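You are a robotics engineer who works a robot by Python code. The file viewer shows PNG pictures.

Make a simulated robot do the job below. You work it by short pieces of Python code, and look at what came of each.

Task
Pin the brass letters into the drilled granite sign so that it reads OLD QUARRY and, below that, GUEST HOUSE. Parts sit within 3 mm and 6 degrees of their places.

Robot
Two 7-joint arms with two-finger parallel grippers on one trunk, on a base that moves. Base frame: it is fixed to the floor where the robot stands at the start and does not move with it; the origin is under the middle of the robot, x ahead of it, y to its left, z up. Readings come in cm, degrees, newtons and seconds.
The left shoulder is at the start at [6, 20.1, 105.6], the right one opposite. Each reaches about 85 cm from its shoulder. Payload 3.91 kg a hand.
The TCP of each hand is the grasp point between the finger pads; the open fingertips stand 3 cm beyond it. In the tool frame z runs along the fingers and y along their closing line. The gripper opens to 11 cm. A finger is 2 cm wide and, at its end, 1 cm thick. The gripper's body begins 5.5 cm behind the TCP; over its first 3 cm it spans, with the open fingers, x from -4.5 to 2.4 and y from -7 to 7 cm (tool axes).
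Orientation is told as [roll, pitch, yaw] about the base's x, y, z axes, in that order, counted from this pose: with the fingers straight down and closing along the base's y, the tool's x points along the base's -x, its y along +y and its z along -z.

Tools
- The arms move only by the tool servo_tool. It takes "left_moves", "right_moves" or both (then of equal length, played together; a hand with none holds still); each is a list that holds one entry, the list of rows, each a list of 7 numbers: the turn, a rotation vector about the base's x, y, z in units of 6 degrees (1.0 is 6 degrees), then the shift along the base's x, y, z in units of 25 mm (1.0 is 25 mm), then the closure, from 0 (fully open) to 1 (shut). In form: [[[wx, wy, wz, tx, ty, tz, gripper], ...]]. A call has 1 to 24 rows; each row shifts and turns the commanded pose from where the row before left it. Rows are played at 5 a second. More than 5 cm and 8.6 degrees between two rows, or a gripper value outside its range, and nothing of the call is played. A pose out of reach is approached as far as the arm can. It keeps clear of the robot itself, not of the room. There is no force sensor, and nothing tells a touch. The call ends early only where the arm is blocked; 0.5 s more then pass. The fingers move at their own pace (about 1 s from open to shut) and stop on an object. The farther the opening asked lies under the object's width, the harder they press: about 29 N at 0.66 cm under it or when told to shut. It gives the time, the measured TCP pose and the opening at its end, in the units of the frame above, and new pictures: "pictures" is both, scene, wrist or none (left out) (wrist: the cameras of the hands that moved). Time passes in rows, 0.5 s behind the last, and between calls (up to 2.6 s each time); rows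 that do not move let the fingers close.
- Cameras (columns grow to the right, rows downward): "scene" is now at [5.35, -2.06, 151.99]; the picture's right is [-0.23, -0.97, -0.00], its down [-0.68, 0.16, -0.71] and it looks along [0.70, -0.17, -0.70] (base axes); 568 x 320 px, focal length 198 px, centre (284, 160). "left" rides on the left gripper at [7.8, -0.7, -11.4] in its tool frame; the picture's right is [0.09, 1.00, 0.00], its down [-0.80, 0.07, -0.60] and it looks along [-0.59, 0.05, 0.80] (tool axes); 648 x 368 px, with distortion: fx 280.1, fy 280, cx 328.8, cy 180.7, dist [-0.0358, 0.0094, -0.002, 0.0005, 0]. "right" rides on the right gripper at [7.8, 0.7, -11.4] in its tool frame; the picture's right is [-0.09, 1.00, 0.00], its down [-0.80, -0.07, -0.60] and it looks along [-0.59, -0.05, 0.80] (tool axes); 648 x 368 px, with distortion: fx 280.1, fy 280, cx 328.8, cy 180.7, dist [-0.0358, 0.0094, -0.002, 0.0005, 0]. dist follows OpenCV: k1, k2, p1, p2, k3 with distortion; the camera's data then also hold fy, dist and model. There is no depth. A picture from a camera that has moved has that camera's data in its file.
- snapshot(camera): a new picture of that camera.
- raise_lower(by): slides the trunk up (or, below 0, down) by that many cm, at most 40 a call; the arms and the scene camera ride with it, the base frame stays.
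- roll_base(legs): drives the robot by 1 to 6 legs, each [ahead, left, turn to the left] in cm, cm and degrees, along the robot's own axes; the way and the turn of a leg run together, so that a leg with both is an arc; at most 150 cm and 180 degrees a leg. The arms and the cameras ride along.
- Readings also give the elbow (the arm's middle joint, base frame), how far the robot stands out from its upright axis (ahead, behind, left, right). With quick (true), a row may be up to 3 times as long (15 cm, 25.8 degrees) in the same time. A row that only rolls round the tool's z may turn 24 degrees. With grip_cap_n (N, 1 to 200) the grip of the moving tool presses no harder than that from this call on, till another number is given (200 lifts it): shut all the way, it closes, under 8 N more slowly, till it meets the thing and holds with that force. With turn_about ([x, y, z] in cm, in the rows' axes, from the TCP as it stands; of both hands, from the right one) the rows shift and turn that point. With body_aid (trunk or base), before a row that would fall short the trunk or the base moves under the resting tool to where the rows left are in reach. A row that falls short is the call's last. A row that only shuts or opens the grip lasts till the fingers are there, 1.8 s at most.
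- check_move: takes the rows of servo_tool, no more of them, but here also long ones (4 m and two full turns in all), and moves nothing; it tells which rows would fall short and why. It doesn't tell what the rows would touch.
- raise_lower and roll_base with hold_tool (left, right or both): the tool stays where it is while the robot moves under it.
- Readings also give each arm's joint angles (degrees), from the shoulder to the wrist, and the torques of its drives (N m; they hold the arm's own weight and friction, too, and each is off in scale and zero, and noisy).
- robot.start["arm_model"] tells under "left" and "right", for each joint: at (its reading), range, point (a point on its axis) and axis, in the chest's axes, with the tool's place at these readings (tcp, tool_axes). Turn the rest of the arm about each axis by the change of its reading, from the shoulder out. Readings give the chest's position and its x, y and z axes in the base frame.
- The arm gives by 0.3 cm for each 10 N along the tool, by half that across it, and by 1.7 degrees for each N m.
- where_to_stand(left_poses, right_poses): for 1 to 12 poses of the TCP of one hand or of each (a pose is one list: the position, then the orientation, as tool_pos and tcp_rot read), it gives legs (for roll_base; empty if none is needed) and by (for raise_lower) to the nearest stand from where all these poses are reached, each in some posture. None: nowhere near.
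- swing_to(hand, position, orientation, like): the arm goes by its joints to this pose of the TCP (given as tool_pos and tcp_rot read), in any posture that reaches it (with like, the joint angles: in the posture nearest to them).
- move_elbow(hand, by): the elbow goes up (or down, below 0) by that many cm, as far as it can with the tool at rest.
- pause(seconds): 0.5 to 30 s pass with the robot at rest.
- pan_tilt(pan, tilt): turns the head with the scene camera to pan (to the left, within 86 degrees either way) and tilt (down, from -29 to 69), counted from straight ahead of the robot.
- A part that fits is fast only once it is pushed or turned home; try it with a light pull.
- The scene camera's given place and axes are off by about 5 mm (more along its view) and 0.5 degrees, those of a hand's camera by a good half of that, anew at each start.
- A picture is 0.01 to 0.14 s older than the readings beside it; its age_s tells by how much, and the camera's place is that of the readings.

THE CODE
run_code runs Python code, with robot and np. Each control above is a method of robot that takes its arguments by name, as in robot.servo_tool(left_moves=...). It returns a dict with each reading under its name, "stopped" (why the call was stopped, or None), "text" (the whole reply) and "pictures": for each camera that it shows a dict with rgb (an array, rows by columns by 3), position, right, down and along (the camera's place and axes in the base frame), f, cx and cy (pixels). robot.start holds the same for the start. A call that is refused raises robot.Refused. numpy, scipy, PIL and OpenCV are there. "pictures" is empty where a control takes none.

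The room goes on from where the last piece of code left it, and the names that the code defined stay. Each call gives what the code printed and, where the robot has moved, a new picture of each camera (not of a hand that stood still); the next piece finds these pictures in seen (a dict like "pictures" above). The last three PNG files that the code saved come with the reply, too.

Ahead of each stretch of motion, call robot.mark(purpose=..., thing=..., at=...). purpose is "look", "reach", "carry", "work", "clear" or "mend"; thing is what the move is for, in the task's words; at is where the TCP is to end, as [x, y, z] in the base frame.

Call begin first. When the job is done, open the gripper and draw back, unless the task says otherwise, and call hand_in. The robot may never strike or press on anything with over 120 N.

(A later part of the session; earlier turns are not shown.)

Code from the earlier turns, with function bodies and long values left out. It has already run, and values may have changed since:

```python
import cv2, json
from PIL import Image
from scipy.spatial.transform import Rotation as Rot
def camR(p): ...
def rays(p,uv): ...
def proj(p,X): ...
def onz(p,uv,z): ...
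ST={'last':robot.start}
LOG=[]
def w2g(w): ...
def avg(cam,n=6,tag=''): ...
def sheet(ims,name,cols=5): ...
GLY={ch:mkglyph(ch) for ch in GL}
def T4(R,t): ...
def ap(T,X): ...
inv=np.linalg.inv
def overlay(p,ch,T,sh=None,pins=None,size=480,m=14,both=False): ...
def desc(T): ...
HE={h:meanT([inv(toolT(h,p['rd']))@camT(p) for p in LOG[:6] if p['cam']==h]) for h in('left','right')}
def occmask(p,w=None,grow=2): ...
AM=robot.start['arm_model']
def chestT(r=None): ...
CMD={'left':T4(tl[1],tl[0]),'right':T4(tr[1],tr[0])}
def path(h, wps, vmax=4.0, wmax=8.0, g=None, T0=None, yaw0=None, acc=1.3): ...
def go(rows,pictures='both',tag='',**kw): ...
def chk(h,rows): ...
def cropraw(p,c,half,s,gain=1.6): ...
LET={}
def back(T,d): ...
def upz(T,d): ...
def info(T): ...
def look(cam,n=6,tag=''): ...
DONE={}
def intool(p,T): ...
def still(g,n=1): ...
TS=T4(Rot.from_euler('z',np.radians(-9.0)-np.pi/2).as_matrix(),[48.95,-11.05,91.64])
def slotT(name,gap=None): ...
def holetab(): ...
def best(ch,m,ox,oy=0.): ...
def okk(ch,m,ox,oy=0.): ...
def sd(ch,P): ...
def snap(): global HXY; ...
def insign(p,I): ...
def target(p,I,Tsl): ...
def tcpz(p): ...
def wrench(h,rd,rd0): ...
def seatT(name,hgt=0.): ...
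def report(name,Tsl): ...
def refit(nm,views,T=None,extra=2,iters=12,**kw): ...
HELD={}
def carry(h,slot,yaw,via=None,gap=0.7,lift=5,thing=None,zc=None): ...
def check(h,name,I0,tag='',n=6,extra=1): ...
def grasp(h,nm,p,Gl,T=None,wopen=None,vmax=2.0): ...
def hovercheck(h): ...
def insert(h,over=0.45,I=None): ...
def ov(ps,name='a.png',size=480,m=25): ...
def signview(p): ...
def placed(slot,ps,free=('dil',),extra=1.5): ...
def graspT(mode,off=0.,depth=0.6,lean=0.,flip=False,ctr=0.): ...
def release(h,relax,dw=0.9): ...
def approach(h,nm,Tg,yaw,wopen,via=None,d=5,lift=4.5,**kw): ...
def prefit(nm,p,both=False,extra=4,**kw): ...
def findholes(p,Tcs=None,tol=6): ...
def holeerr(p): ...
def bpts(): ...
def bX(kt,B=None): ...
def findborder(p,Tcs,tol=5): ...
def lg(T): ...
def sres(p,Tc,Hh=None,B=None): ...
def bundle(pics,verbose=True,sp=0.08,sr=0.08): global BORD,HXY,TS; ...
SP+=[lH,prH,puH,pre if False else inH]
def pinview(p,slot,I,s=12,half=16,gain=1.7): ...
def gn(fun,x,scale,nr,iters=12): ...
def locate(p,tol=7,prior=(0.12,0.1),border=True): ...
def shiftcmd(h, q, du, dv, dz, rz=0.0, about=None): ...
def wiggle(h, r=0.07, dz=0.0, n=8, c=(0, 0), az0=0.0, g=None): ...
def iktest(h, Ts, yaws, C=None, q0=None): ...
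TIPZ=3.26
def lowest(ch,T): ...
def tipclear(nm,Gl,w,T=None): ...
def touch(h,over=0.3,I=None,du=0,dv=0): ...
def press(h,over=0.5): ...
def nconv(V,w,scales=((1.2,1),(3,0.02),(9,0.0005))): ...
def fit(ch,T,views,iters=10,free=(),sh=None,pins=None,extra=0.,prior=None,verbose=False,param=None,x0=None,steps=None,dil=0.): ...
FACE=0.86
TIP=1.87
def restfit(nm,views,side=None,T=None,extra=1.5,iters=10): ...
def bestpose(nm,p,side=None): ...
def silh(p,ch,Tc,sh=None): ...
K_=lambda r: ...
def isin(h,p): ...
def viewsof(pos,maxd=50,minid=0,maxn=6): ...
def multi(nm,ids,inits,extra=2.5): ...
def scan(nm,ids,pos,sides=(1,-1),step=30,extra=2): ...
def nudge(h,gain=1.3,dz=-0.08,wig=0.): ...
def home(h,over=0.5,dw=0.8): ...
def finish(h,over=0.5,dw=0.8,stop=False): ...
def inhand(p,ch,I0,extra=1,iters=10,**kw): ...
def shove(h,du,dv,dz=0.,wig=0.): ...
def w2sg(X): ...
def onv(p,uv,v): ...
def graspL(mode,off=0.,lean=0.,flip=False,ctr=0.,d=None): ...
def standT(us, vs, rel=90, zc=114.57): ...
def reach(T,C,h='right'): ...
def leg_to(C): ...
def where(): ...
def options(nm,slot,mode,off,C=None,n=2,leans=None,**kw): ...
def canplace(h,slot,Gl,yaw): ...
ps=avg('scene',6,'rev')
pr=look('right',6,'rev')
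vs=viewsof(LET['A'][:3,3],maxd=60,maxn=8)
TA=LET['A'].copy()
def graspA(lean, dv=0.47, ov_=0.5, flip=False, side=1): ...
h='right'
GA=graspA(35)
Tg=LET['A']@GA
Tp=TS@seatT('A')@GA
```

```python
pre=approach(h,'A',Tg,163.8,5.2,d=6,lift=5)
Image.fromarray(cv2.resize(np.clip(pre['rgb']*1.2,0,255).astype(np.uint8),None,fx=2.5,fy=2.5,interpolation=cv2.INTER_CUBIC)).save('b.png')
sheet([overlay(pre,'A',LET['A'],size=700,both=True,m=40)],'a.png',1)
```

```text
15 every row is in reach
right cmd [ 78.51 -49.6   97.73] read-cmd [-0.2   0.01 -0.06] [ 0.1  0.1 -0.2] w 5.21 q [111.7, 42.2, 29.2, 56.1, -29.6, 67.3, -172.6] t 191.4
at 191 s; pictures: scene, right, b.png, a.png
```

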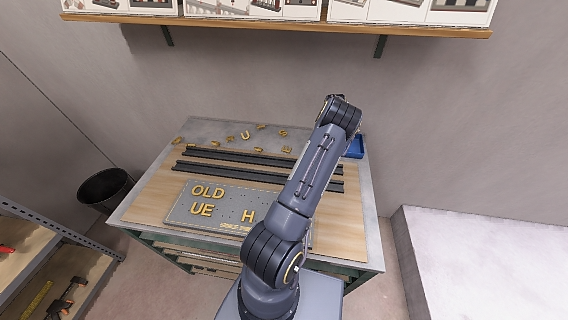

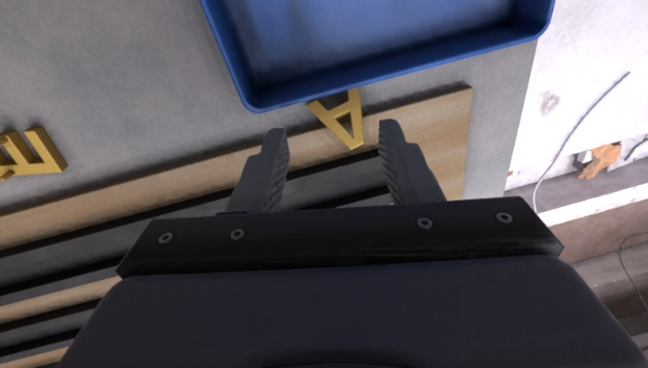

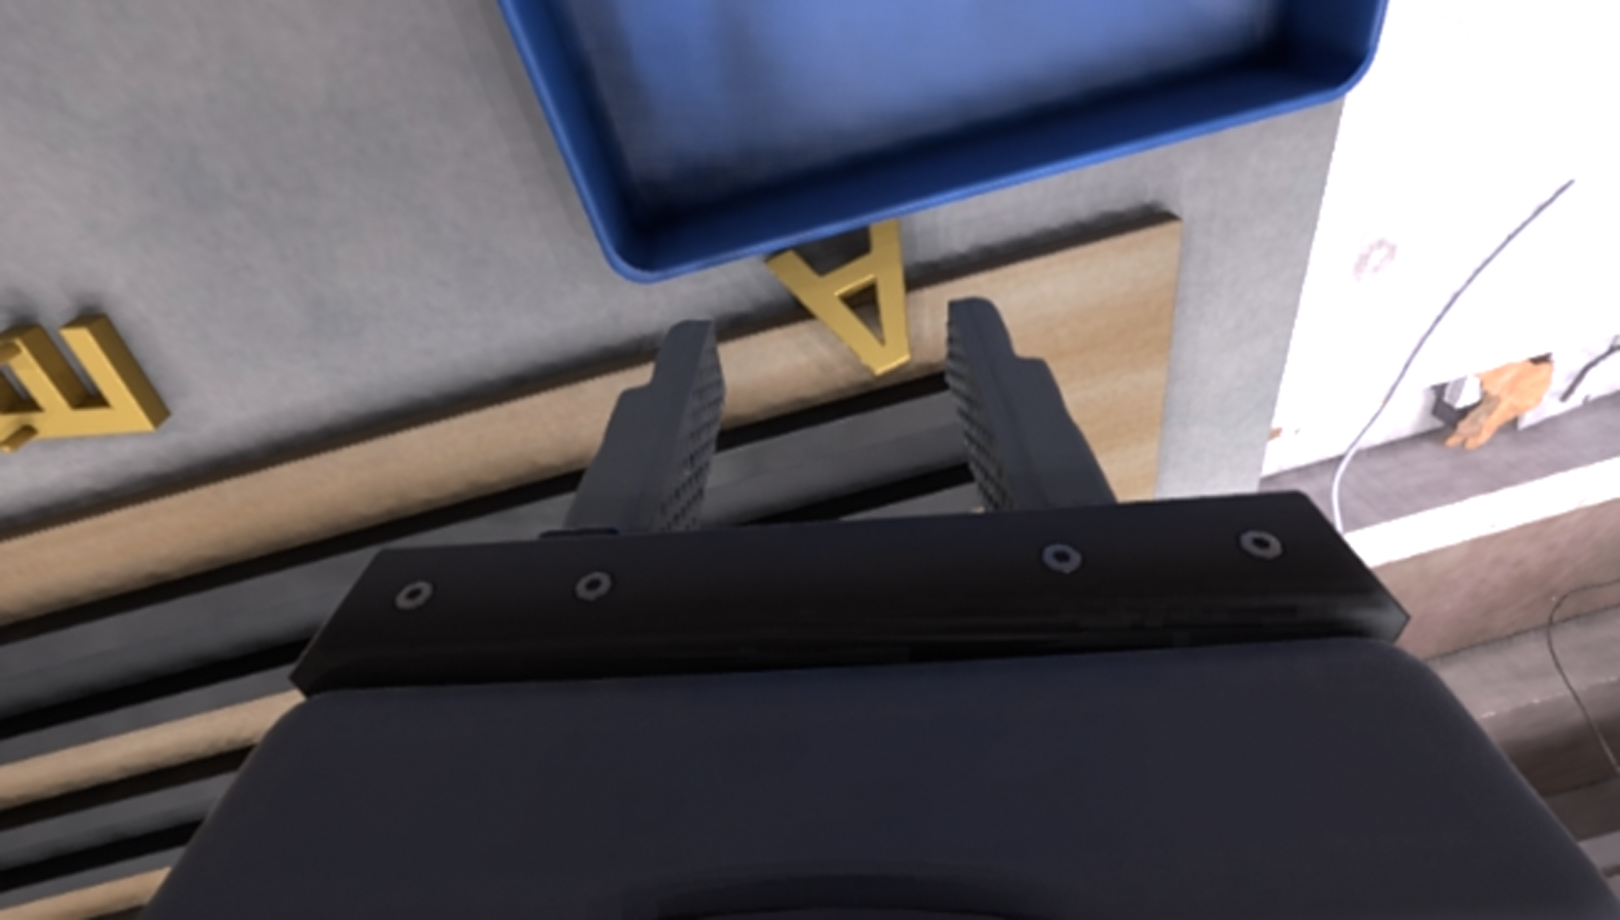

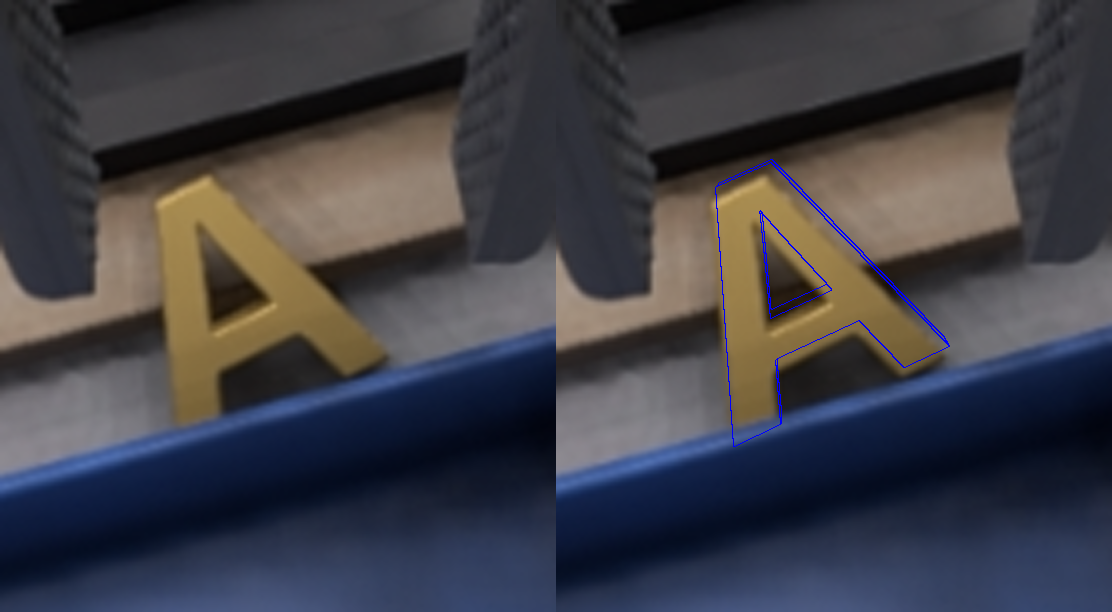

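```python
def bluemask(p,k=3):
    a=p['rgb']; m=((a[...,2]>a[...,0]*1.5+6)&(a[...,2]>25)).astype(np.uint8); return cv2.dilate(cv2.morphologyEx(m,cv2.MORPH_OPEN,K_(3)),K_(k))>0
pre['occ']=occmask(pre)|bluemask(pre)
f1=refit('A',[pre],extra=3,iters=14,free=('dil',)); print(np.round(f1['sd'],3), lowest('A',f1['T']))
f3=refit('A',[pre,LOG[11],LOG[7]],T=f1['T'],extra=1,iters=12); print(lowest('A',f3['T']))
KP=np.array([[2.19,-2.25,-.86],[-2.19,-2.25,-.86],[-0.7,1.1,-TIP],[1.4,-1.1,-TIP]])
for f in(f1,f3): print(np.round(ap(f['T'],KP),2).tolist(), w2sg(ap(f['T'],KP)).tolist())
sheet([overlay(pre,'A',f1['T'],size=500,both=True,m=20),overlay(pre,'A',f3['T'],size=500,both=True,m=20),overlay(LOG[11],'A',f3['T'],size=500,both=True,m=20)],'a.png',2)
# board edge and table heights as seen from here
for z in(88.85,): print('board edge',w2sg(onz(pre,np.array([[100,178.],[250,145],[400,103]]),z)))
p=LOG[11]; c=np.round(proj(p,[80,-54,91])[0]).astype(int); print(c)
Image.fromarray(cropraw(p,c,80,6,1.3)).save('b.png')
```

```text
A pos [ 76.67 -51.34  89.58] upaz -176.7 tilt 27.3 toward -11 [2.29]
[0.006 0.004 0.05  0.017 0.009 0.003 0.002] 87.54010896264238
A pos [ 76.67 -51.34  89.57] upaz -176.4 tilt 26.7 toward -5 [2.24 6.1  7.69]
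87.47022853279951
[[78.28, -48.97, 88.04], [78.3, -53.32, 87.58], [74.85, -51.92, 88.34], [76.8, -49.72, 87.57]] [[32.9, 35.0, 88.1], [37.2, 35.7, 87.6], [36.4, 32.0, 88.4], [33.9, 33.6, 87.6]]
[[78.22, -48.99, 87.94], [78.36, -53.36, 87.67], [74.87, -52.02, 88.35], [76.77, -49.81, 87.5]] [[33.0, 34.9, 88.0], [37.3, 35.7, 87.7], [36.5, 32.1, 88.4], [34.0, 33.6, 87.5]]
board edge [[16.2 34.2 88.9]
 [28.3 33.4 88.9]
 [40.4 33.5 88.9]]
[222 149]
at 191 s; pictures: a.png, b.png
```

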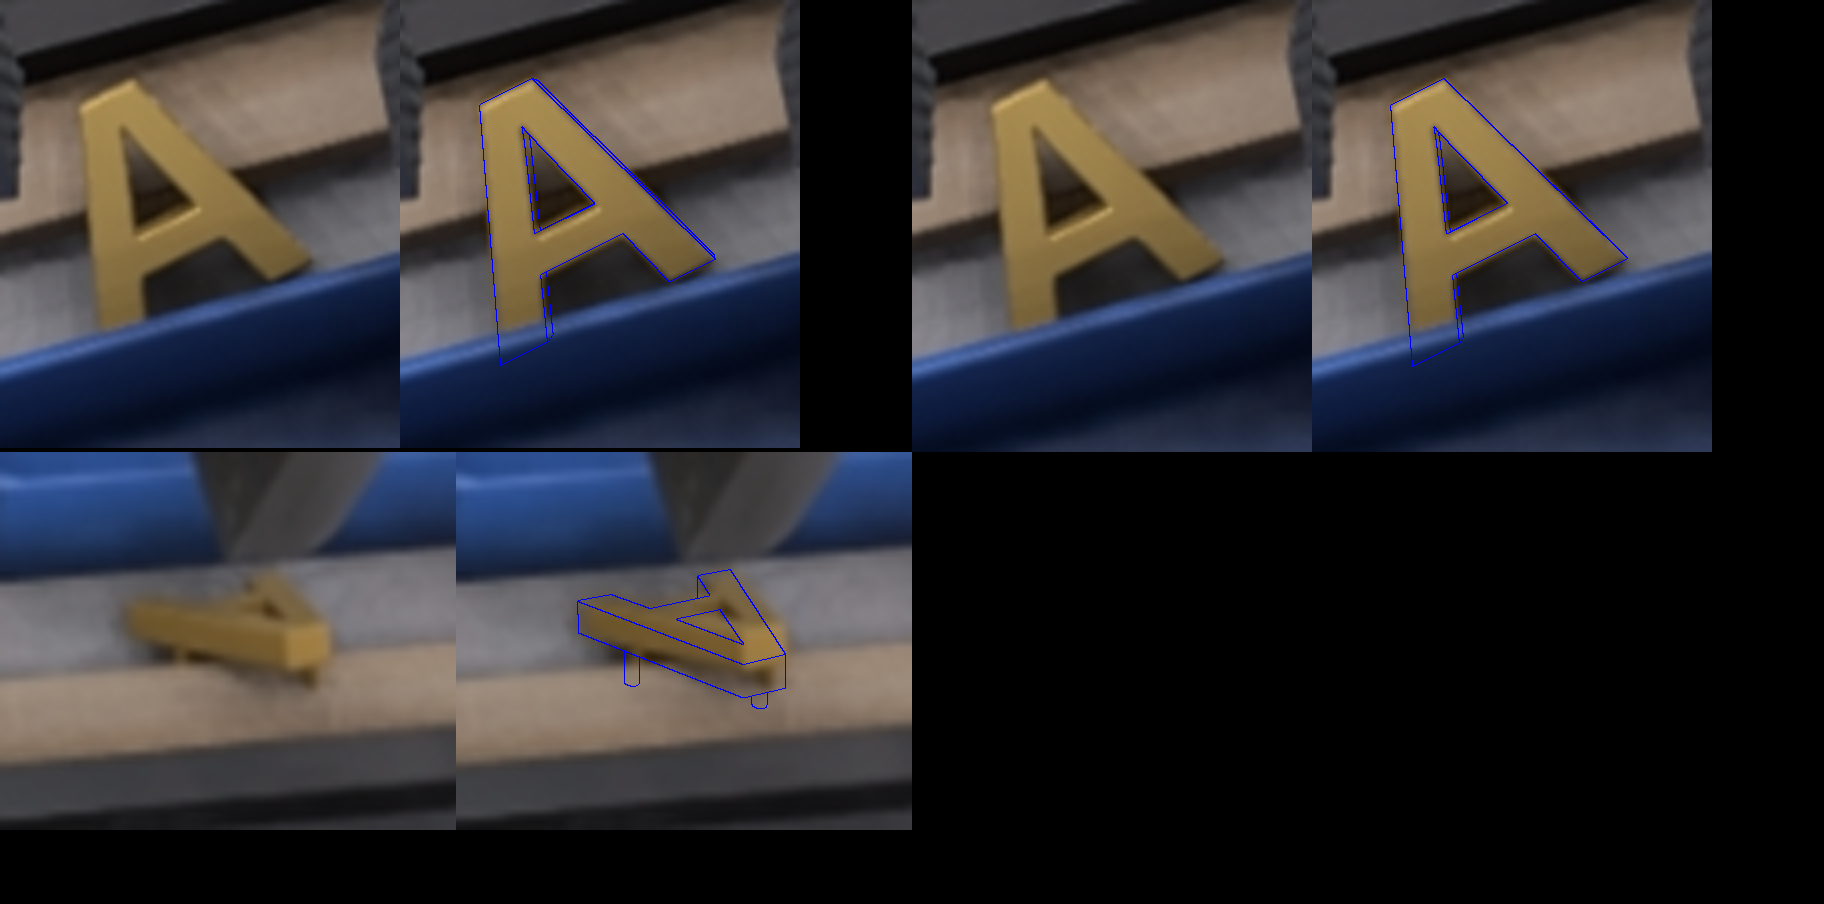

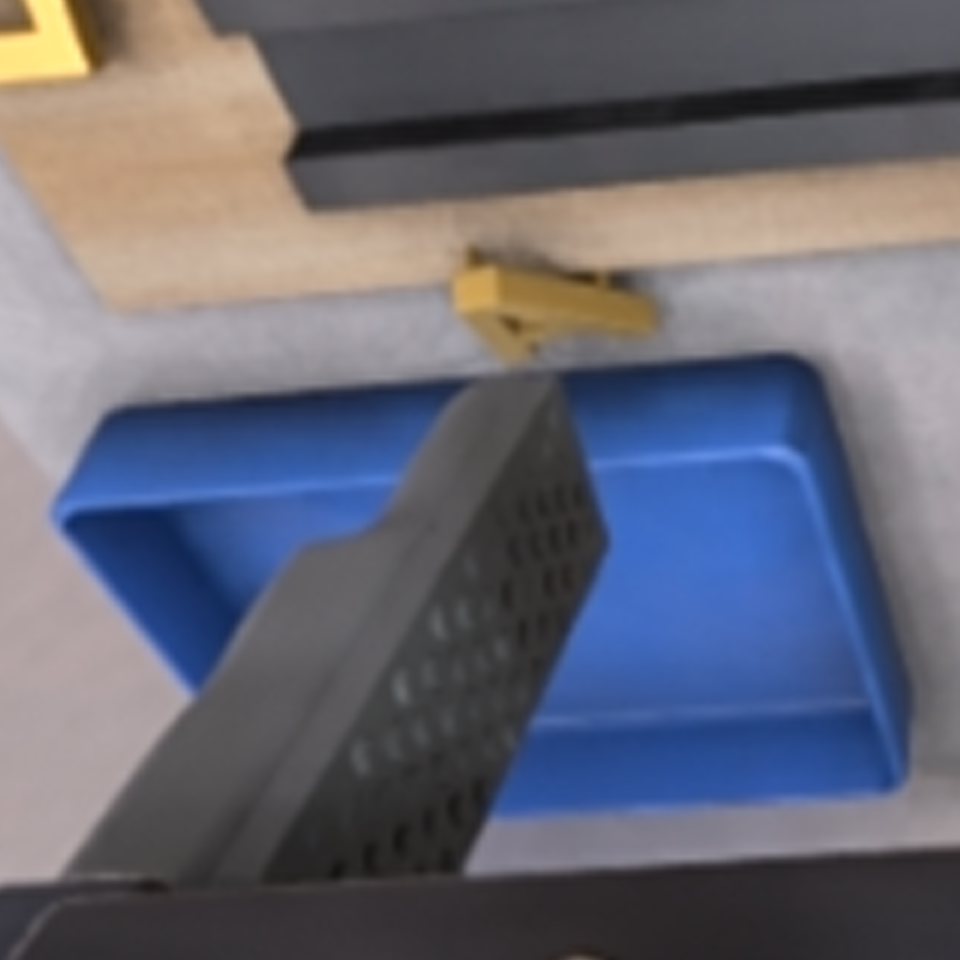

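```python
def restA(step):
    def f(r):
        R=Rot.from_rotvec([r[0],r[1],0]).as_matrix(); hs=(R@np.array([[-2.17,-2.23,-.84],[1.4,-1.1,-TIP],[-0.7,1.1,-TIP]]).T)[2]-np.array([0,1,1])*0.12*np.sin(np.hypot(r[0],r[1]))
        return hs+r[2]-[0,0,step]
    from scipy.optimize import fsolve
    r=fsolve(f,[0.6,0,2]); return T4(Rot.from_rotvec([r[0],r[1],0]).as_matrix(),[0,0,r[2]])
for step in(0.8,1.0,1.1,1.2):
    R_=restA(step); pf=lambda x:T4(Rot.from_euler('z',x[3]).as_matrix(),x[:3])@R_
    f=fit('A',pf([76.67,-51.34,87.7,np.radians(93)]),[pre],12,extra=2,free=('dil',),param=pf,x0=np.array([76.67,-51.34,87.7,np.radians(93)]),steps=[1,1,2,.5])
    g=[fit('A',f['T'],[LOG[i]],10,extra=2,param=lambda x:T4(np.eye(3),x)@f['T'],x0=np.zeros(3),steps=[1,1,1]) for i in(11,7)]
    print(step,desc(f['T']),'floor %.2f'%f['x'][2],f['cost'],round(f['dil'],3),[(np.round(a['x'],2),a['cost']) for a in g])
    if step==1.1: fA=f; gA=g
# rim: outer top edge from both sides
def edgeplane(p,uvs):
    v=rays(p,np.array(uvs,float)); Rc=p['Tw'][:3,:3]@camR(p).T; v=v@Rc.T; n=np.cross(v[0],v[1]); n/=np.linalg.norm(n); return n,n@p['Tw'][:3,3]
c=np.array([222,149]); n1,d1=edgeplane(LOG[11],[c-80+np.array([100,503])/6,c-80+np.array([740,450])/6]); n2,d2=edgeplane(pre,[[680/2.5,276/2.5],[1300/2.5,110/2.5]])
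for y in(-48,-53):
    X=np.linalg.solve(np.array([n1,n2,[0,1,0]]),[d1,d2,y]); print('rim',np.round(X,2),w2sg(X))
print('foot',w2sg(onz(LOG[11],c-80+np.array([[150,405],[760,353.]])/6,87.75)))
sheet([overlay(pre,'A',fA['T'],size=480,both=True,m=20),overlay(LOG[11],'A',fA['T'],size=480,both=True,m=20),overlay(LOG[11],'A',gA[0]['T'],size=480,both=True,m=20)],'a.png',2)
```

```text
0.8 pos [ 76.76 -51.34  89.73] upaz -176.6 tilt 29.3 toward -12 floor 87.68 [2.22] -0.012 [(array([-0.86,  0.5 ,  0.96]), array([6.11])), (array([-1.43,  0.89,  1.43]), array([8.32]))]
1.0 pos [ 76.78 -51.33  89.74] upaz -176.7 tilt 33.2 toward -8 floor 87.64 [2.2] -0.013 [(array([ 0.28, -0.3 , -0.23]), array([5.32])), (array([-0.13,  0.22,  0.35]), array([7.01]))]
1.1 pos [ 76.82 -51.33  89.79] upaz -176.6 tilt 35.2 toward -6 floor 87.67 [2.25] -0.015 [(array([ 0.47, -0.46, -0.54]), array([4.14])), (array([-0.39,  0.41,  0.65]), array([6.07]))]
1.2 pos [ 76.87 -51.33  89.85] upaz -176.6 tilt 37.2 toward -4 floor 87.71 [2.35] -0.021 [(array([ 0.23, -0.28, -0.33]), array([3.81])), (array([-0.64,  0.57,  0.82]), array([5.96]))]
rim [ 80.2 -48.   91.7] [[31.7 36.7 91.7]]
rim [ 79.42 -53.    91.74] [[36.8 36.7 91.8]]
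foot [[47.4 36.8 87.8]
 [30.6 36.8 87.8]]
at 191 s; pictures: a.png
```

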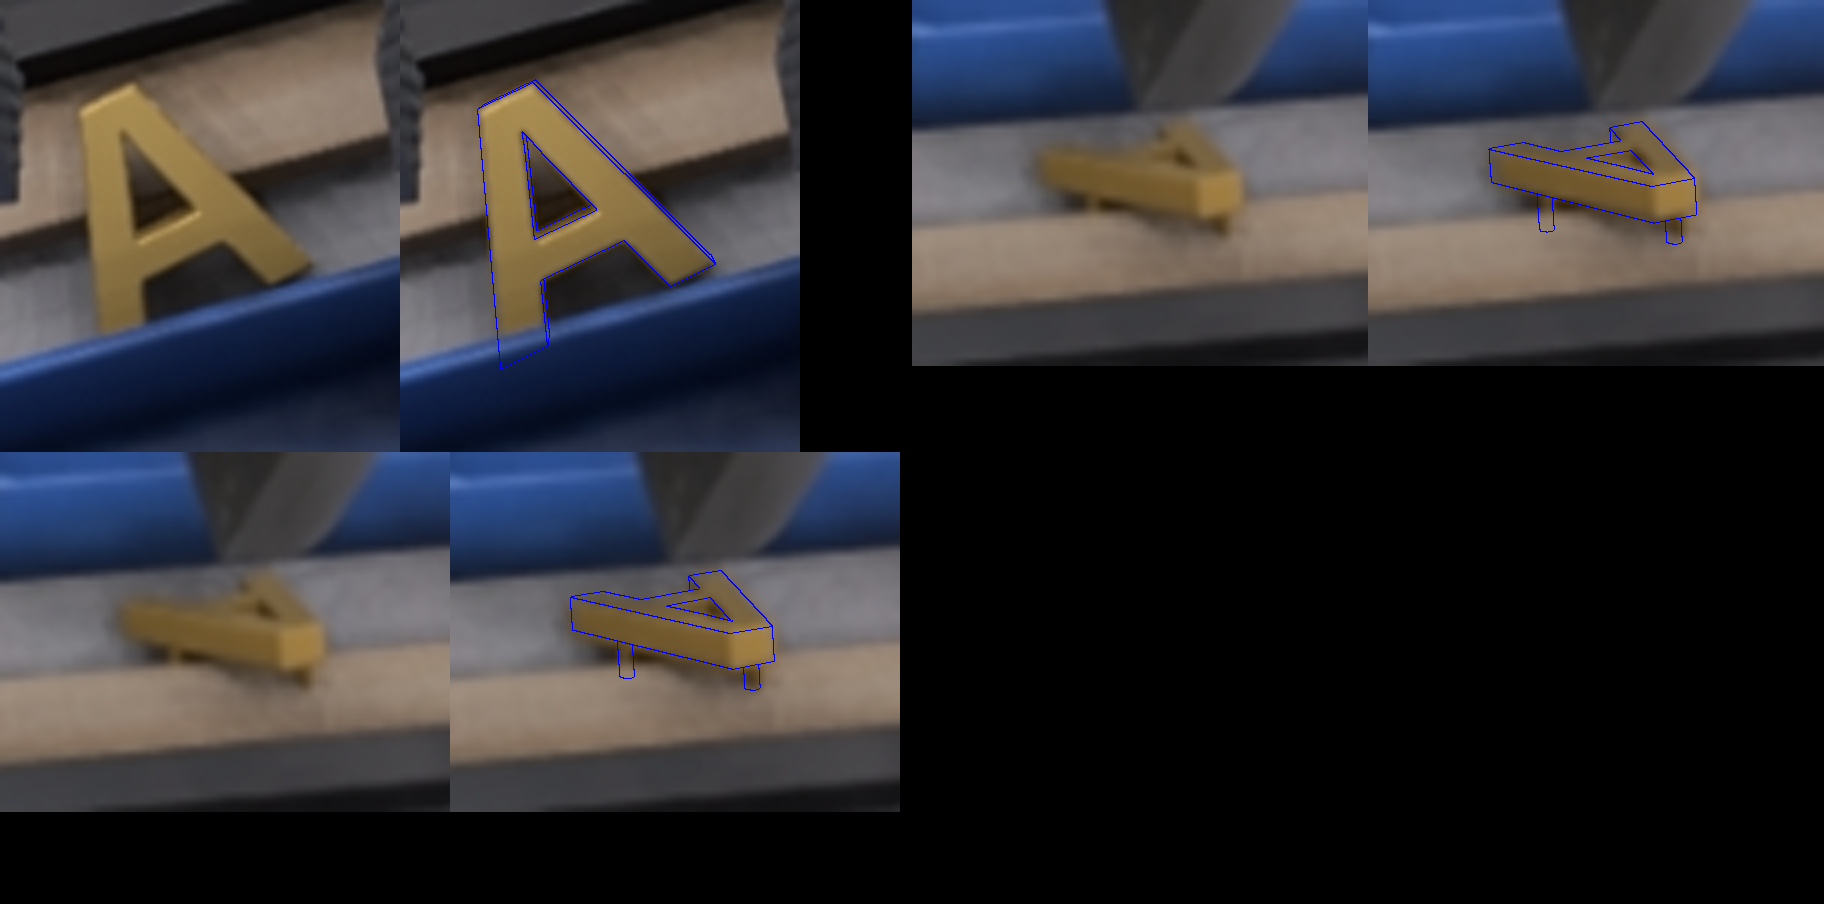

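```python
R_=restA(1.2); pf=lambda x:T4(Rot.from_euler('z',x[3]).as_matrix(),x[:3])@R_
fA=fit('A',pf([76.87,-51.33,87.71,np.radians(93)]),[pre],10,extra=0.5,free=('dil',),param=pf,x0=np.array([76.87,-51.33,87.71,np.radians(93)]),steps=[1,1,2,.5]); LET['A']=fA['T']; print(desc(fA['T']),fA['x'])
def fingpts(w,zs=np.linspace(3.26,-2,28)):
    return np.array([[x,s*y,z] for z in zs for x in(-1.02,1.02) for s in(-1,1) for y in(w/2,w/2+(1.0 if z>0.9 else 1.9))])
for lean,dv,o in((35,.47,.5),(38,.5,.42),(38,.5,.55),(41,.5,.4),(41,.45,.5),(44,.45,.4)):
    G=graspA(lean,dv,o); Tg=LET['A']@G; out=[]
    for b in(0,1.5,3):
        W=ap(inv(TS),ap(back(Tg,b),fingpts(4.7)))+[0,0,TS[2,3]]; out.append(round(36.7-W[W[:,2]<91.9,1].max(),2) if (W[:,2]<91.9).any() else 9)
    W=ap(inv(TS),ap(Tg,fingpts(4.7)))+[0,0,TS[2,3]]; L=W[W[:,0]<35]; Rr=W[W[:,0]>35]
    print(lean,dv,o,info(Tg),'tray gap',out,'table %.2f'%(W[:,2].min()-fA['x'][2]),'left min v %.1f'%L[L[:,2]<89,1].min(),'right z %.2f v %.1f'%(Rr[:,2].min(),Rr[Rr[:,2]<89.6,1].min()),'low',np.round(ap(G,[[1,0,TIPZ],[-1,0,TIPZ]])[:,2],2))
```

```text
pos [ 76.87 -51.33  89.84] upaz -176.5 tilt 37.2 toward -4 [ 76.86788563 -51.33298714  87.70308189   1.60709539]
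35 0.47 0.5 [ 78.39 -50.64  91.77] swing [-8.   3.6] yaw 164.8 tray gap [np.float64(-0.12), np.float64(-0.12), np.float64(-0.02)] table 0.34 left min v 34.4 right z 88.90 v 33.8 low [ 0.33 -0.82]
38 0.5 0.42 [ 78.28 -50.61  91.76] swing [-8.7  0.7] yaw 165.1 tray gap [np.float64(0.01), np.float64(0.09), np.float64(0.11)] table 0.33 left min v 34.5 right z 88.89 v 33.9 low [ 0.4  -0.83]
38 0.5 0.55 [ 78.12 -50.57  91.76] swing [-8.7  0.7] yaw 165.1 tray gap [np.float64(0.17), np.float64(0.25), np.float64(0.27)] table 0.33 left min v 34.3 right z 88.89 v 33.7 low [ 0.3  -0.93]
41 0.5 0.4 [ 78.12 -50.56  91.78] swing [-9.5 -2.3] yaw 165.3 tray gap [np.float64(0.07), np.float64(0.16), np.float64(0.26)] table 0.31 left min v 34.5 right z 88.86 v 33.9 low [ 0.46 -0.85]
41 0.45 0.5 [ 78.02 -50.53  91.81] swing [-9.5 -2.3] yaw 165.3 tray gap [np.float64(0.17), np.float64(0.27), np.float64(0.36)] table 0.34 left min v 34.4 right z 88.89 v 33.8 low [ 0.43 -0.88]
44 0.45 0.4 [ 77.96 -50.51  91.82] swing [-10.3  -5.2] yaw 165.5 tray gap [np.float64(0.07), np.float64(0.25), np.float64(0.42)] table 0.31 left min v 34.4 right z 88.87 v 33.8 low [ 0.55 -0.84]
at 191 s; pictures: none, as the robot has not moved
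```

```python
GA=graspA(39,0.58,0.5); Tg=pre['cmd']@intool(pre,LET['A'])@GA; print(info(Tg))
W1=Tg@T4(np.eye(3),[-0.7,0,-3.6]); W2=Tg@T4(np.eye(3),[-0.4,0,-1.0]); print(w2sg([CMD[h][:3,3],W1[:3,3],W2[:3,3],Tg[:3,3]]))
rows=path(h,[(W1,None,w2g(4.75)),(W2,),(Tg,)],vmax=1.3); t=chk(h,rows); print(len(rows),t)
if t.startswith('every'):
    robot.mark(purpose='reach',thing='brass letter A',at=[float(x) for x in np.round(Tg[:3,3],1)])
    r=go({h:rows+still(1.0)},tag='graspA'); g=look(h,6,'graspA'); g['occ']=g['occ']|bluemask(g)
    print('force',wrench(h,g['rd'],pre['rd']))
    sheet([overlay(g,'A',g['Tw']@inv(HE[h])@inv(GA),size=700,both=True,m=40)],'a.png',1)
```

```text
[ 78.04 -50.48  91.9 ] swing [-9.1 -0.4] yaw 165.3
[[33.5 35.3 97.8]
 [33.9 34.2 95.5]
 [34.3 34.5 92.9]
 [34.5 35.  91.9]]
8 every row is in reach
right cmd [ 78.04 -50.48  91.9 ] read-cmd [-0.2  -0.12 -0.04] [ 0.2  0.1 -0. ] w 4.02 q [112.9, 45.8, 27.9, 61.3, -31.4, 55.2, -172.3] t 194.3
force (array([ 1.6, -0.6, -0.3]), array([ 0.09,  0.31, -0.09]))
at 194 s; pictures: scene, right, a.png
```

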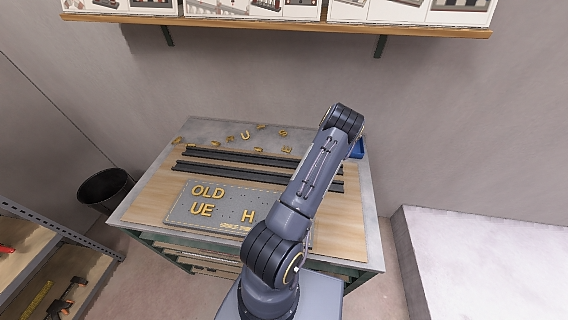

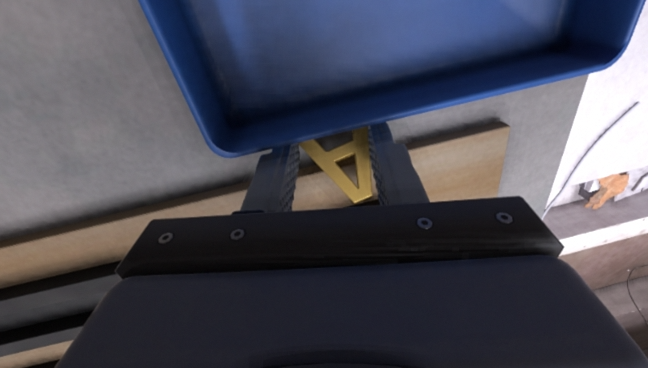

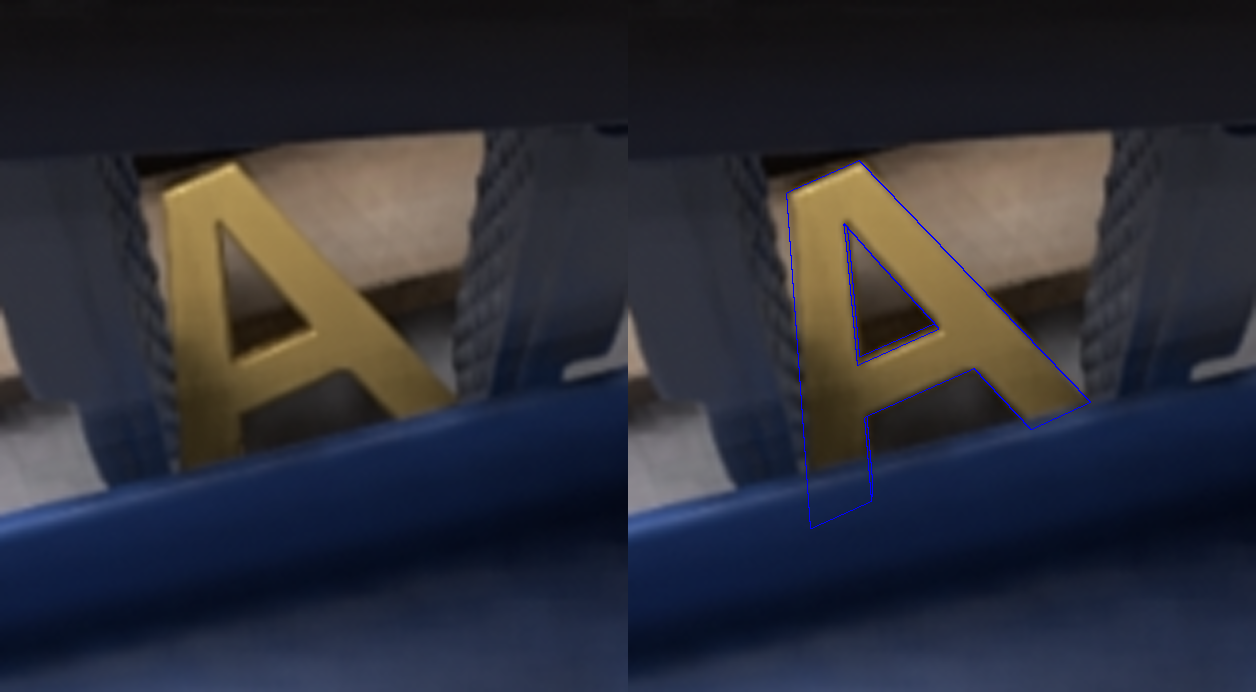

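```python
HELD[h]=dict(nm='A',I=inv(GA),Is=[],Gl=GA)
V1=T4(np.eye(3),[-0.7,0.1,4.5])@CMD[h]; V2=T4(np.eye(3),[-3.5,1.5,8.5])@CMD[h]
q=carry(h,'A',-29,via=[(V1,),(V2,)],gap=0.45)
ov([q],size=700)
```

```text
hover [ 52.6  -18.3   95.94] swing [18.9 34.2] yaw -28.9
31 every row is in reach
right cmd [ 52.6  -18.3   95.94] read-cmd [-0.11 -0.13  0.14] [-0.2  0.2  0.2] w 4.02 q [83.1, 23.5, 11.0, 109.9, 10.3, 62.3, 23.6] t 202.1
holes 8 0.437 | moved in hand [ 0.02 -0.03 -0.15] [-0.4 -1.  -0.3] [3.12]
I [-1.13  0.74  2.08] [-0.4 -1.  -0.3]
A tips-holes [[0.22, -0.06, 0.38], [0.22, -0.06, 0.45]] rot [-0.6 -1.2 -0. ] above seat 1.414
sign pos [ 48.73 -10.86  91.53] upaz -9.0 tilt 0.1 toward -150
at 202 s; pictures: scene, right, a.png
```

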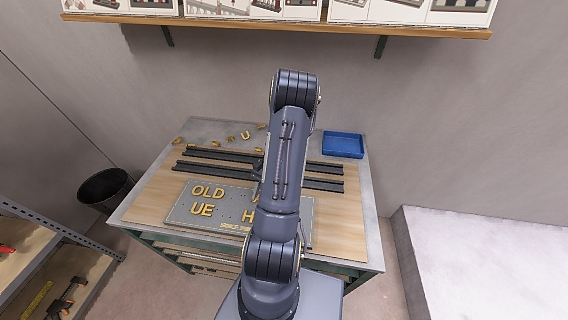

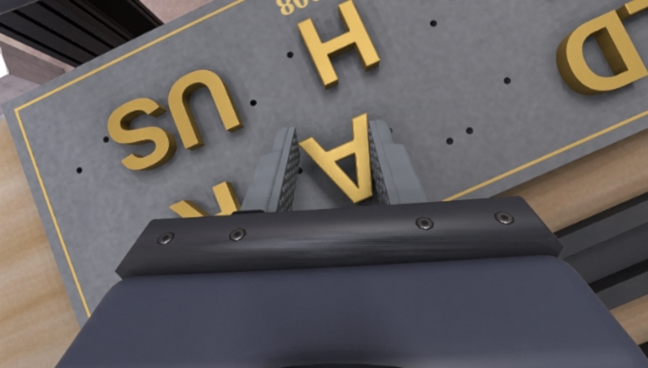

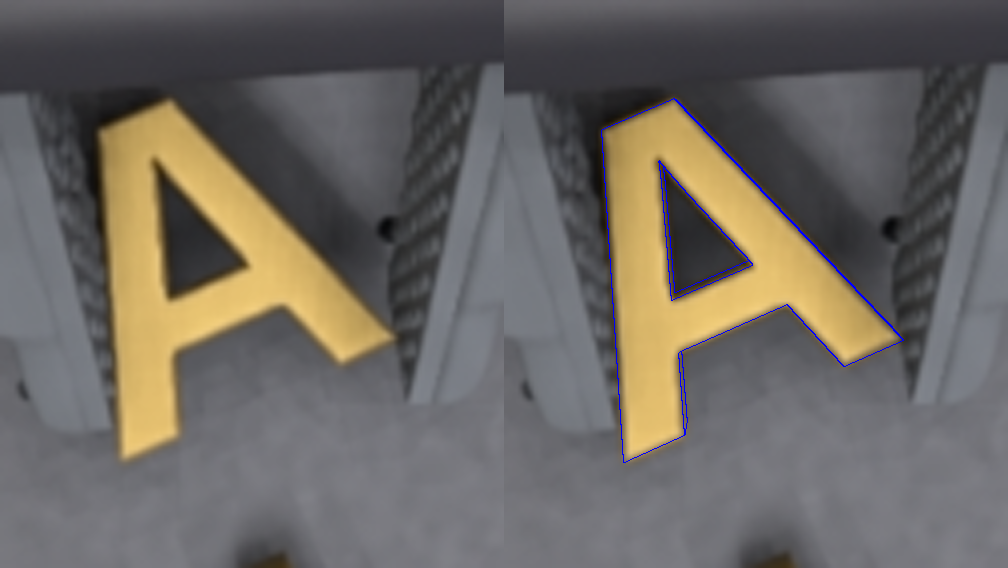

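```python
print(holeerr(q), len(q['bs'])); print(np.round(np.sqrt(np.diag(q['hcov'])),4)); print(np.round(q['fit']['sd'],4),q['fit']['dil'])
for s in('H','U2','S2'): placed(s,[q])
print([round(p['hrms'],2) for p in SP])
Ip=inv(GA)@T4(np.eye(3),[0,0,0]); 
for I0 in(Ip, Ip@T4(Rot.from_rotvec([5,0,0],degrees=True).as_matrix(),[0,0,0]),Ip@T4(Rot.from_rotvec([-5,0,0],degrees=True).as_matrix(),[0,0,0]),Ip@T4(Rot.from_rotvec([0,4,0],degrees=True).as_matrix(),[0,0,0])):
    I,f=inhand(q,'A',I0,extra=0.5,iters=14); print(f['cost'],end=' '); report('A',insign(q,I))
print(np.round(ap(inv(HELD[h]['I']),[[1,0,TIPZ],[-1,0,TIPZ]]),2))
```

```text
{'Q.0': [-0.03, -0.05], 'Q.1': [-0.01, 0.07], 'U3.0': [-0.15, 0.06], 'T.1': [0.08, -0.06], 'O2.0': [0.07, -0.14], 'O2.1': [0.05, -0.04], 'E2.0': [-0.08, 0.03], 'E2.1': [-0.07, -0.05]} 54
[0.0099 0.0114 0.0046 0.0006 0.0004 0.0002]
[0.0014 0.0015 0.0115 0.0038 0.0035 0.0006 0.0008] -0.027159311473796563
placed H [-0.023  0.02   0.01 ] [-0.2 -0.2  0.4] [2.72] 0.85
placed U2 [ 0.051  0.016 -0.006] [ 0.  -0.2  0. ] [2.33] 0.85
placed S2 [ 0.002 -0.018 -0.004] [-0.1  0.1 -0.4] [2.58] 0.85
[1.85, 5.54, 5.49, 17.75, 1.07, 7.09, 0.75, 0.19, 14.37, 8.66, 5.34, 9.26, 0.41, 0.34, 0.28, 0.19, 0.23, 0.56, 0.12, 0.44]
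[3.13] A tips-holes [[0.22, -0.08, 0.35], [0.23, -0.08, 0.45]] rot [-1.2 -1.4  0. ] above seat 1.398
[3.11] A tips-holes [[0.25, -0.08, 0.36], [0.25, -0.08, 0.48]] rot [-1.2 -2.2  0. ] above seat 1.415
[3.1] A tips-holes [[0.24, -0.1, 0.33], [0.24, -0.1, 0.47]] rot [-2.  -1.8  0.1] above seat 1.401
[3.03] A tips-holes [[0.22, -0.04, 0.41], [0.22, -0.04, 0.45]] rot [ 0.  -1.1 -0. ] above seat 1.437
[[-0.1  -2.51  0.4 ]
 [ 0.4  -1.04 -0.85]]
at 202 s; pictures: none, as the robot has not moved
```

```python
H=HELD[h]; ok=finish(h,over=0.4); print(ok)
p=look(h,6,'relA'); locate(p); 
if ok: f=placed('A',[p]); p['fit']=dict(f,T=p['Tw']@p['Tcs']@f['T']); ov([p],size=600)
```

```text
right cmd [ 52.64 -18.17  95.2 ] read-cmd [-0.2  -0.16  0.1 ] [-0.1 -0.2 -0.1] w 4.02 q [83.6, 24.1, 11.2, 110.6, 11.1, 60.1, 21.8] t 203.8
holes 8 0.483 | moved in hand [-0.001  0.009 -0.021] [-1.8 -0.6  0.1] cost [2.95]
A tips-holes [[0.02, -0.04, -0.26], [0.02, -0.05, -0.27]] rot [ 0.4  0.  -0.1] above seat 0.745
A tips-holes [[0.04, -0.09, -0.32], [0.04, -0.1, -0.24]] rot [-1.5 -0.5 -0. ] above seat 0.724
force [-1.3 -0.5  3.7] tcp [6.716 4.756 3.915]
right cmd [ 52.64 -18.17  94.11] read-cmd [-0.22 -0.17  0.43] [-0.3  0.2  0.1] w 4.02 q [83.3, 25.5, 10.9, 110.0, 10.9, 59.7, 22.0] t 205.0
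holes 8 0.437 | moved in hand [0.002 0.007 0.008] [-0.5 -0.3  0. ] cost [3.08]
A tips-holes [[0.03, -0.05, -0.93], [0.03, -0.05, -0.92]] rot [-0.  -0.2 -0.1] above seat 0.083
A tips-holes [[0.04, -0.06, -0.93], [0.04, -0.06, -0.9]] rot [-0.5 -0.6 -0.1] above seat 0.091
force [ 0.3  0.3 17.5] tcp [6.706 4.778 3.256]
right cmd [ 52.64 -18.17  94.53] read-cmd [-0.25 -0.18  0.03] [-0.4  0.2  0.1] w 4.8 q [83.2, 25.3, 10.8, 110.2, 10.9, 59.6, 22.0] t 206.3
True
placed A [ 0.011 -0.038  0.006] [-0.9 -1.8  0.1] [2.74] 0.85
at 206 s; pictures: scene, right, a.png
```

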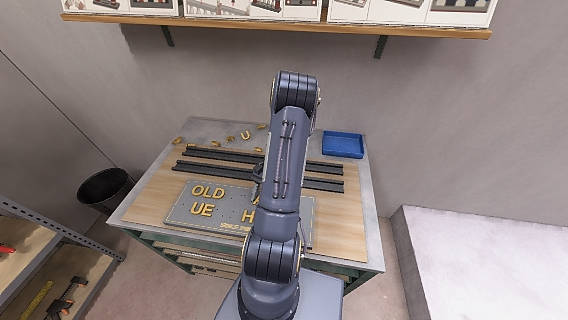

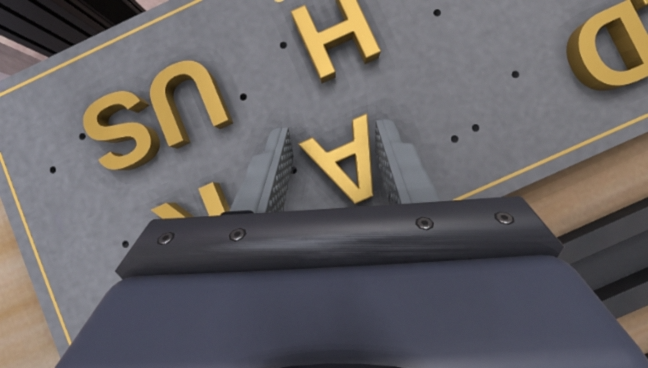

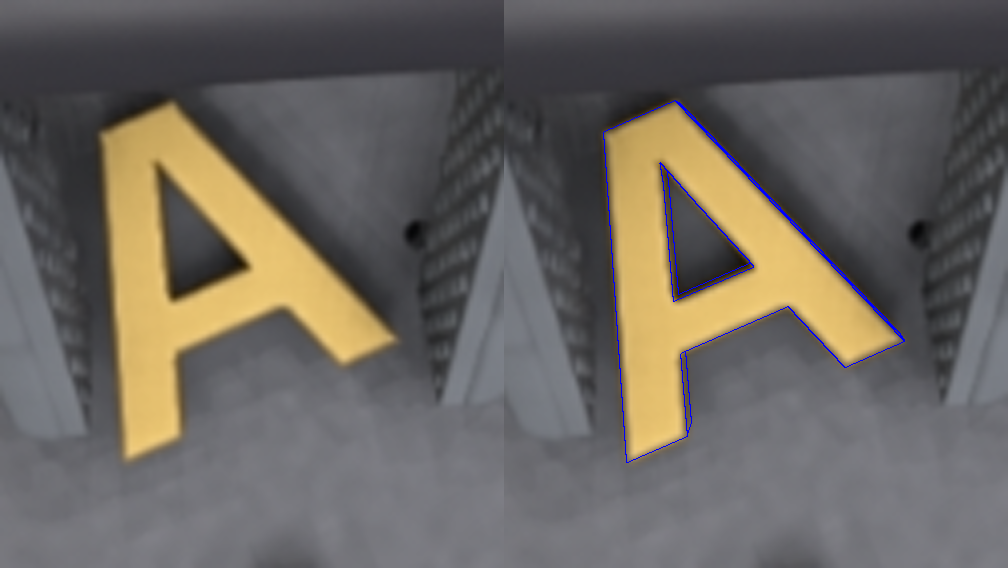

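```python
def fingclear(slot,Gl,w,names=None):
    # least gap between the fingertips (below the face plane of seated letters) and seated letters
    from scipy.spatial import cKDTree
    T=seatT(slot)@Gl; g=np.linspace(0,1,9)
    P=np.array([[x,s*(w/2+y),z] for s in(-1,1) for x in 2*g-1 for y in g for z in np.linspace(TIPZ,1.5,12)]); W=ap(T,P); W=W[W[:,2]<FACE+0.02]; o={}
    for n in (names or DONE):
        if n==slot: continue
        Q=ap(inv(seatT(n)),W)[:,:2]
        if np.linalg.norm(Q,axis=1).min()>4.5: continue
        c=GLY[n[0]][0].astype(np.float32); o[n]=round(min(-cv2.pointPolygonTest(c,(float(a),float(b)),True) for a,b in Q),2)
    return o
a=np.vstack(GLY['U']); print('U width',a[:,0].min(),a[:,0].max())
for off in(0.7,1.0):
    G=graspL(0,off,0,True,d=0.62); print(off,fingclear('U3',G,3.85),fingclear('U3',G,4.55),tipclear('U3',G,4.6),info(LET['U3']@G))
options('U3','U3',0,0.9,leans=[0,10,-10],n=3)
vs=viewsof(LET['U3'][:3,3],maxd=70,maxn=4); print([(p['id'],p['tag']) for p in vs]); sheet([overlay(p,'U',LET['U3'],size=440,both=True,m=20) for p in vs],'a.png',2)
```

```text
U width -1.9657558552164658 1.9657558552164658
0.7 {'A': 0.4} {'A': 0.07} 0.33 [92.89 -5.43 92.24] swing [ -3.8 -24.5] yaw 25.1
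1.0 {'A': 0.5} {'A': 0.17} 0.43 [93.13 -5.3  92.34] swing [ -3.8 -24.5] yaw 25.1
  U3 mode 0 lean 0 flip False [93.05 -5.34 92.31] swing [ -3.8 -24.5] yaw -154.9 D 61.7 [  37.   53. -164.] | place D 30.1 [ 125.   29. -116.] yaw 171
  U3 mode 0 lean 0 flip True [93.05 -5.34 92.31] swing [ -3.8 -24.5] yaw 25.1 D 61.7 [37. 46.  1.] | place D 30.1 [125.  25.  43.] yaw -9
  U3 mode 0 lean 10 flip False [92.82 -5.46 92.21] swing [  0.8 -33.6] yaw -153.7 D 58.4 [  52.   37. -151.] | place D 27.0 [131.  23. -87.] yaw 171
  U3 mode 0 lean 10 flip True [92.82 -5.46 92.21] swing [  0.8 -33.6] yaw 26.3 D 58.4 [52. 26. -1.] | place D 27.0 [131.  13.  56.] yaw -9
[(10, 'survey2'), (190, 'hoverR1'), (199, 'pressR2'), (193, 'hoverR2')]
at 206 s; pictures: a.png
```

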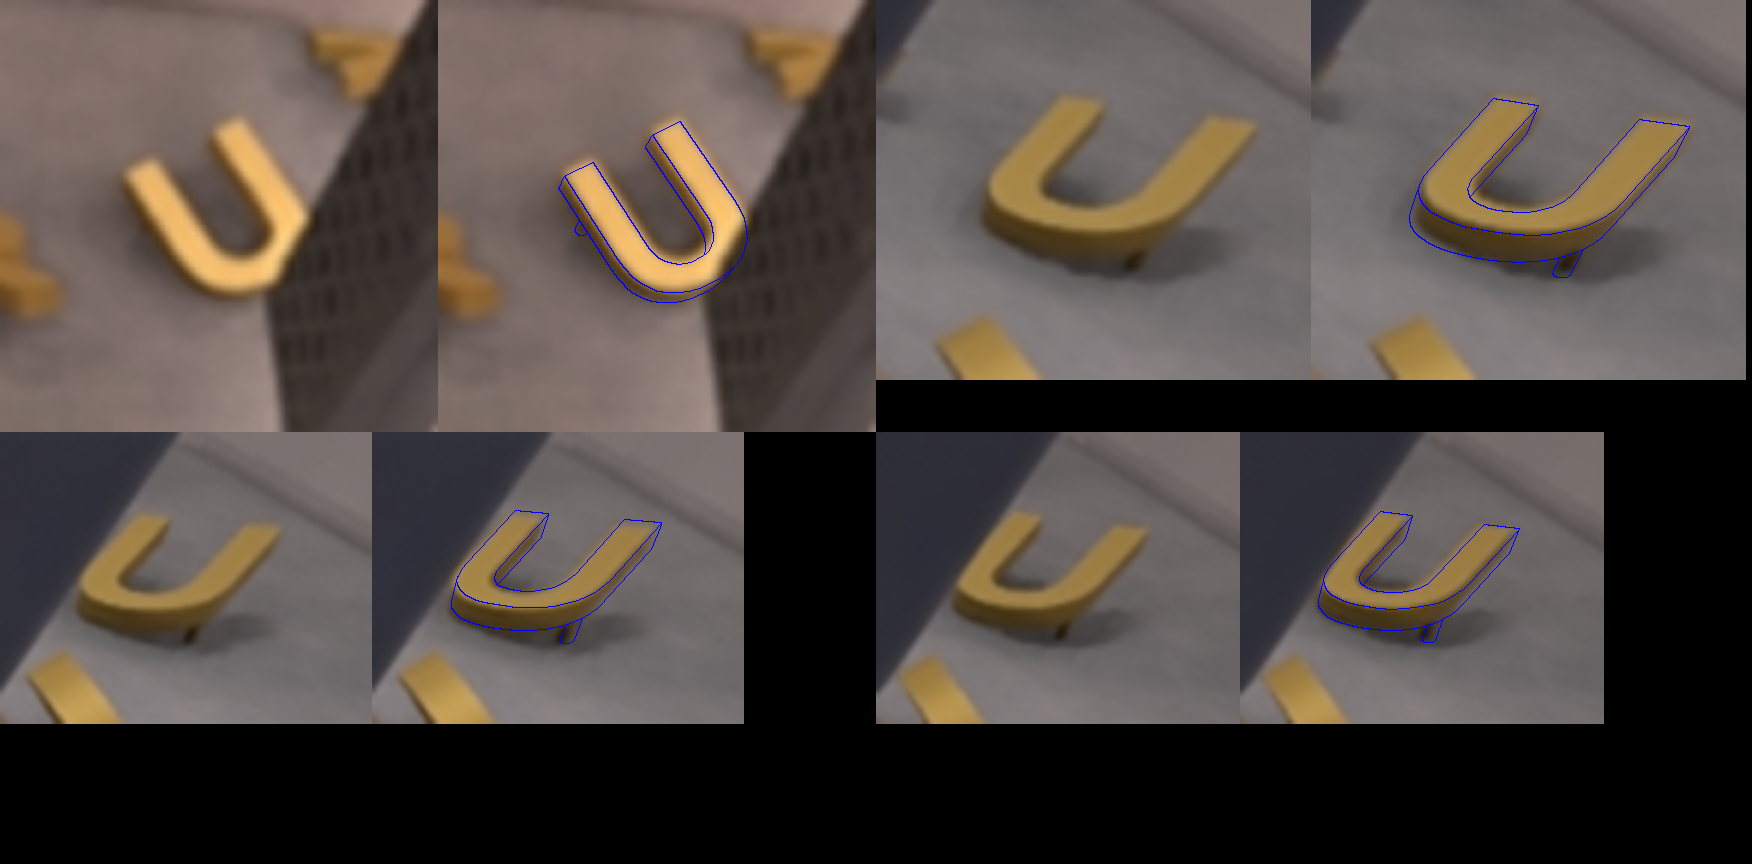

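```python
Gl=graspL(0,1.0,0,True,d=0.62)
pre=approach(h,'U3',LET['U3']@Gl,25,5.6,lift=5)
bestpose('U3',pre); print(desc(LET['U3']),tipclear('U3',Gl,4.65)); ov([pre],size=600)
```

```text
15 every row is in reach
right cmd [91.06 -4.98 96.88] read-cmd [-0.22 -0.06  0.12] [-0.2  0.   0.1] w 5.6 q [53.7, 50.4, 3.5, 47.2, -35.7, 48.4, 12.6] t 209.8
U3 pos [93.68 -5.92 89.55] upaz 27.4 tilt 24.3 toward 171 [2.32]
U3 rest side -1 off 0.7 pos [93.68 -5.92 89.55] upaz 27.6 tilt 25.0 toward 171 floor 87.78 [2.37]
pos [93.68 -5.92 89.55] upaz 27.5 tilt 24.6 toward 171 0.43
at 210 s; pictures: scene, right, a.png
```

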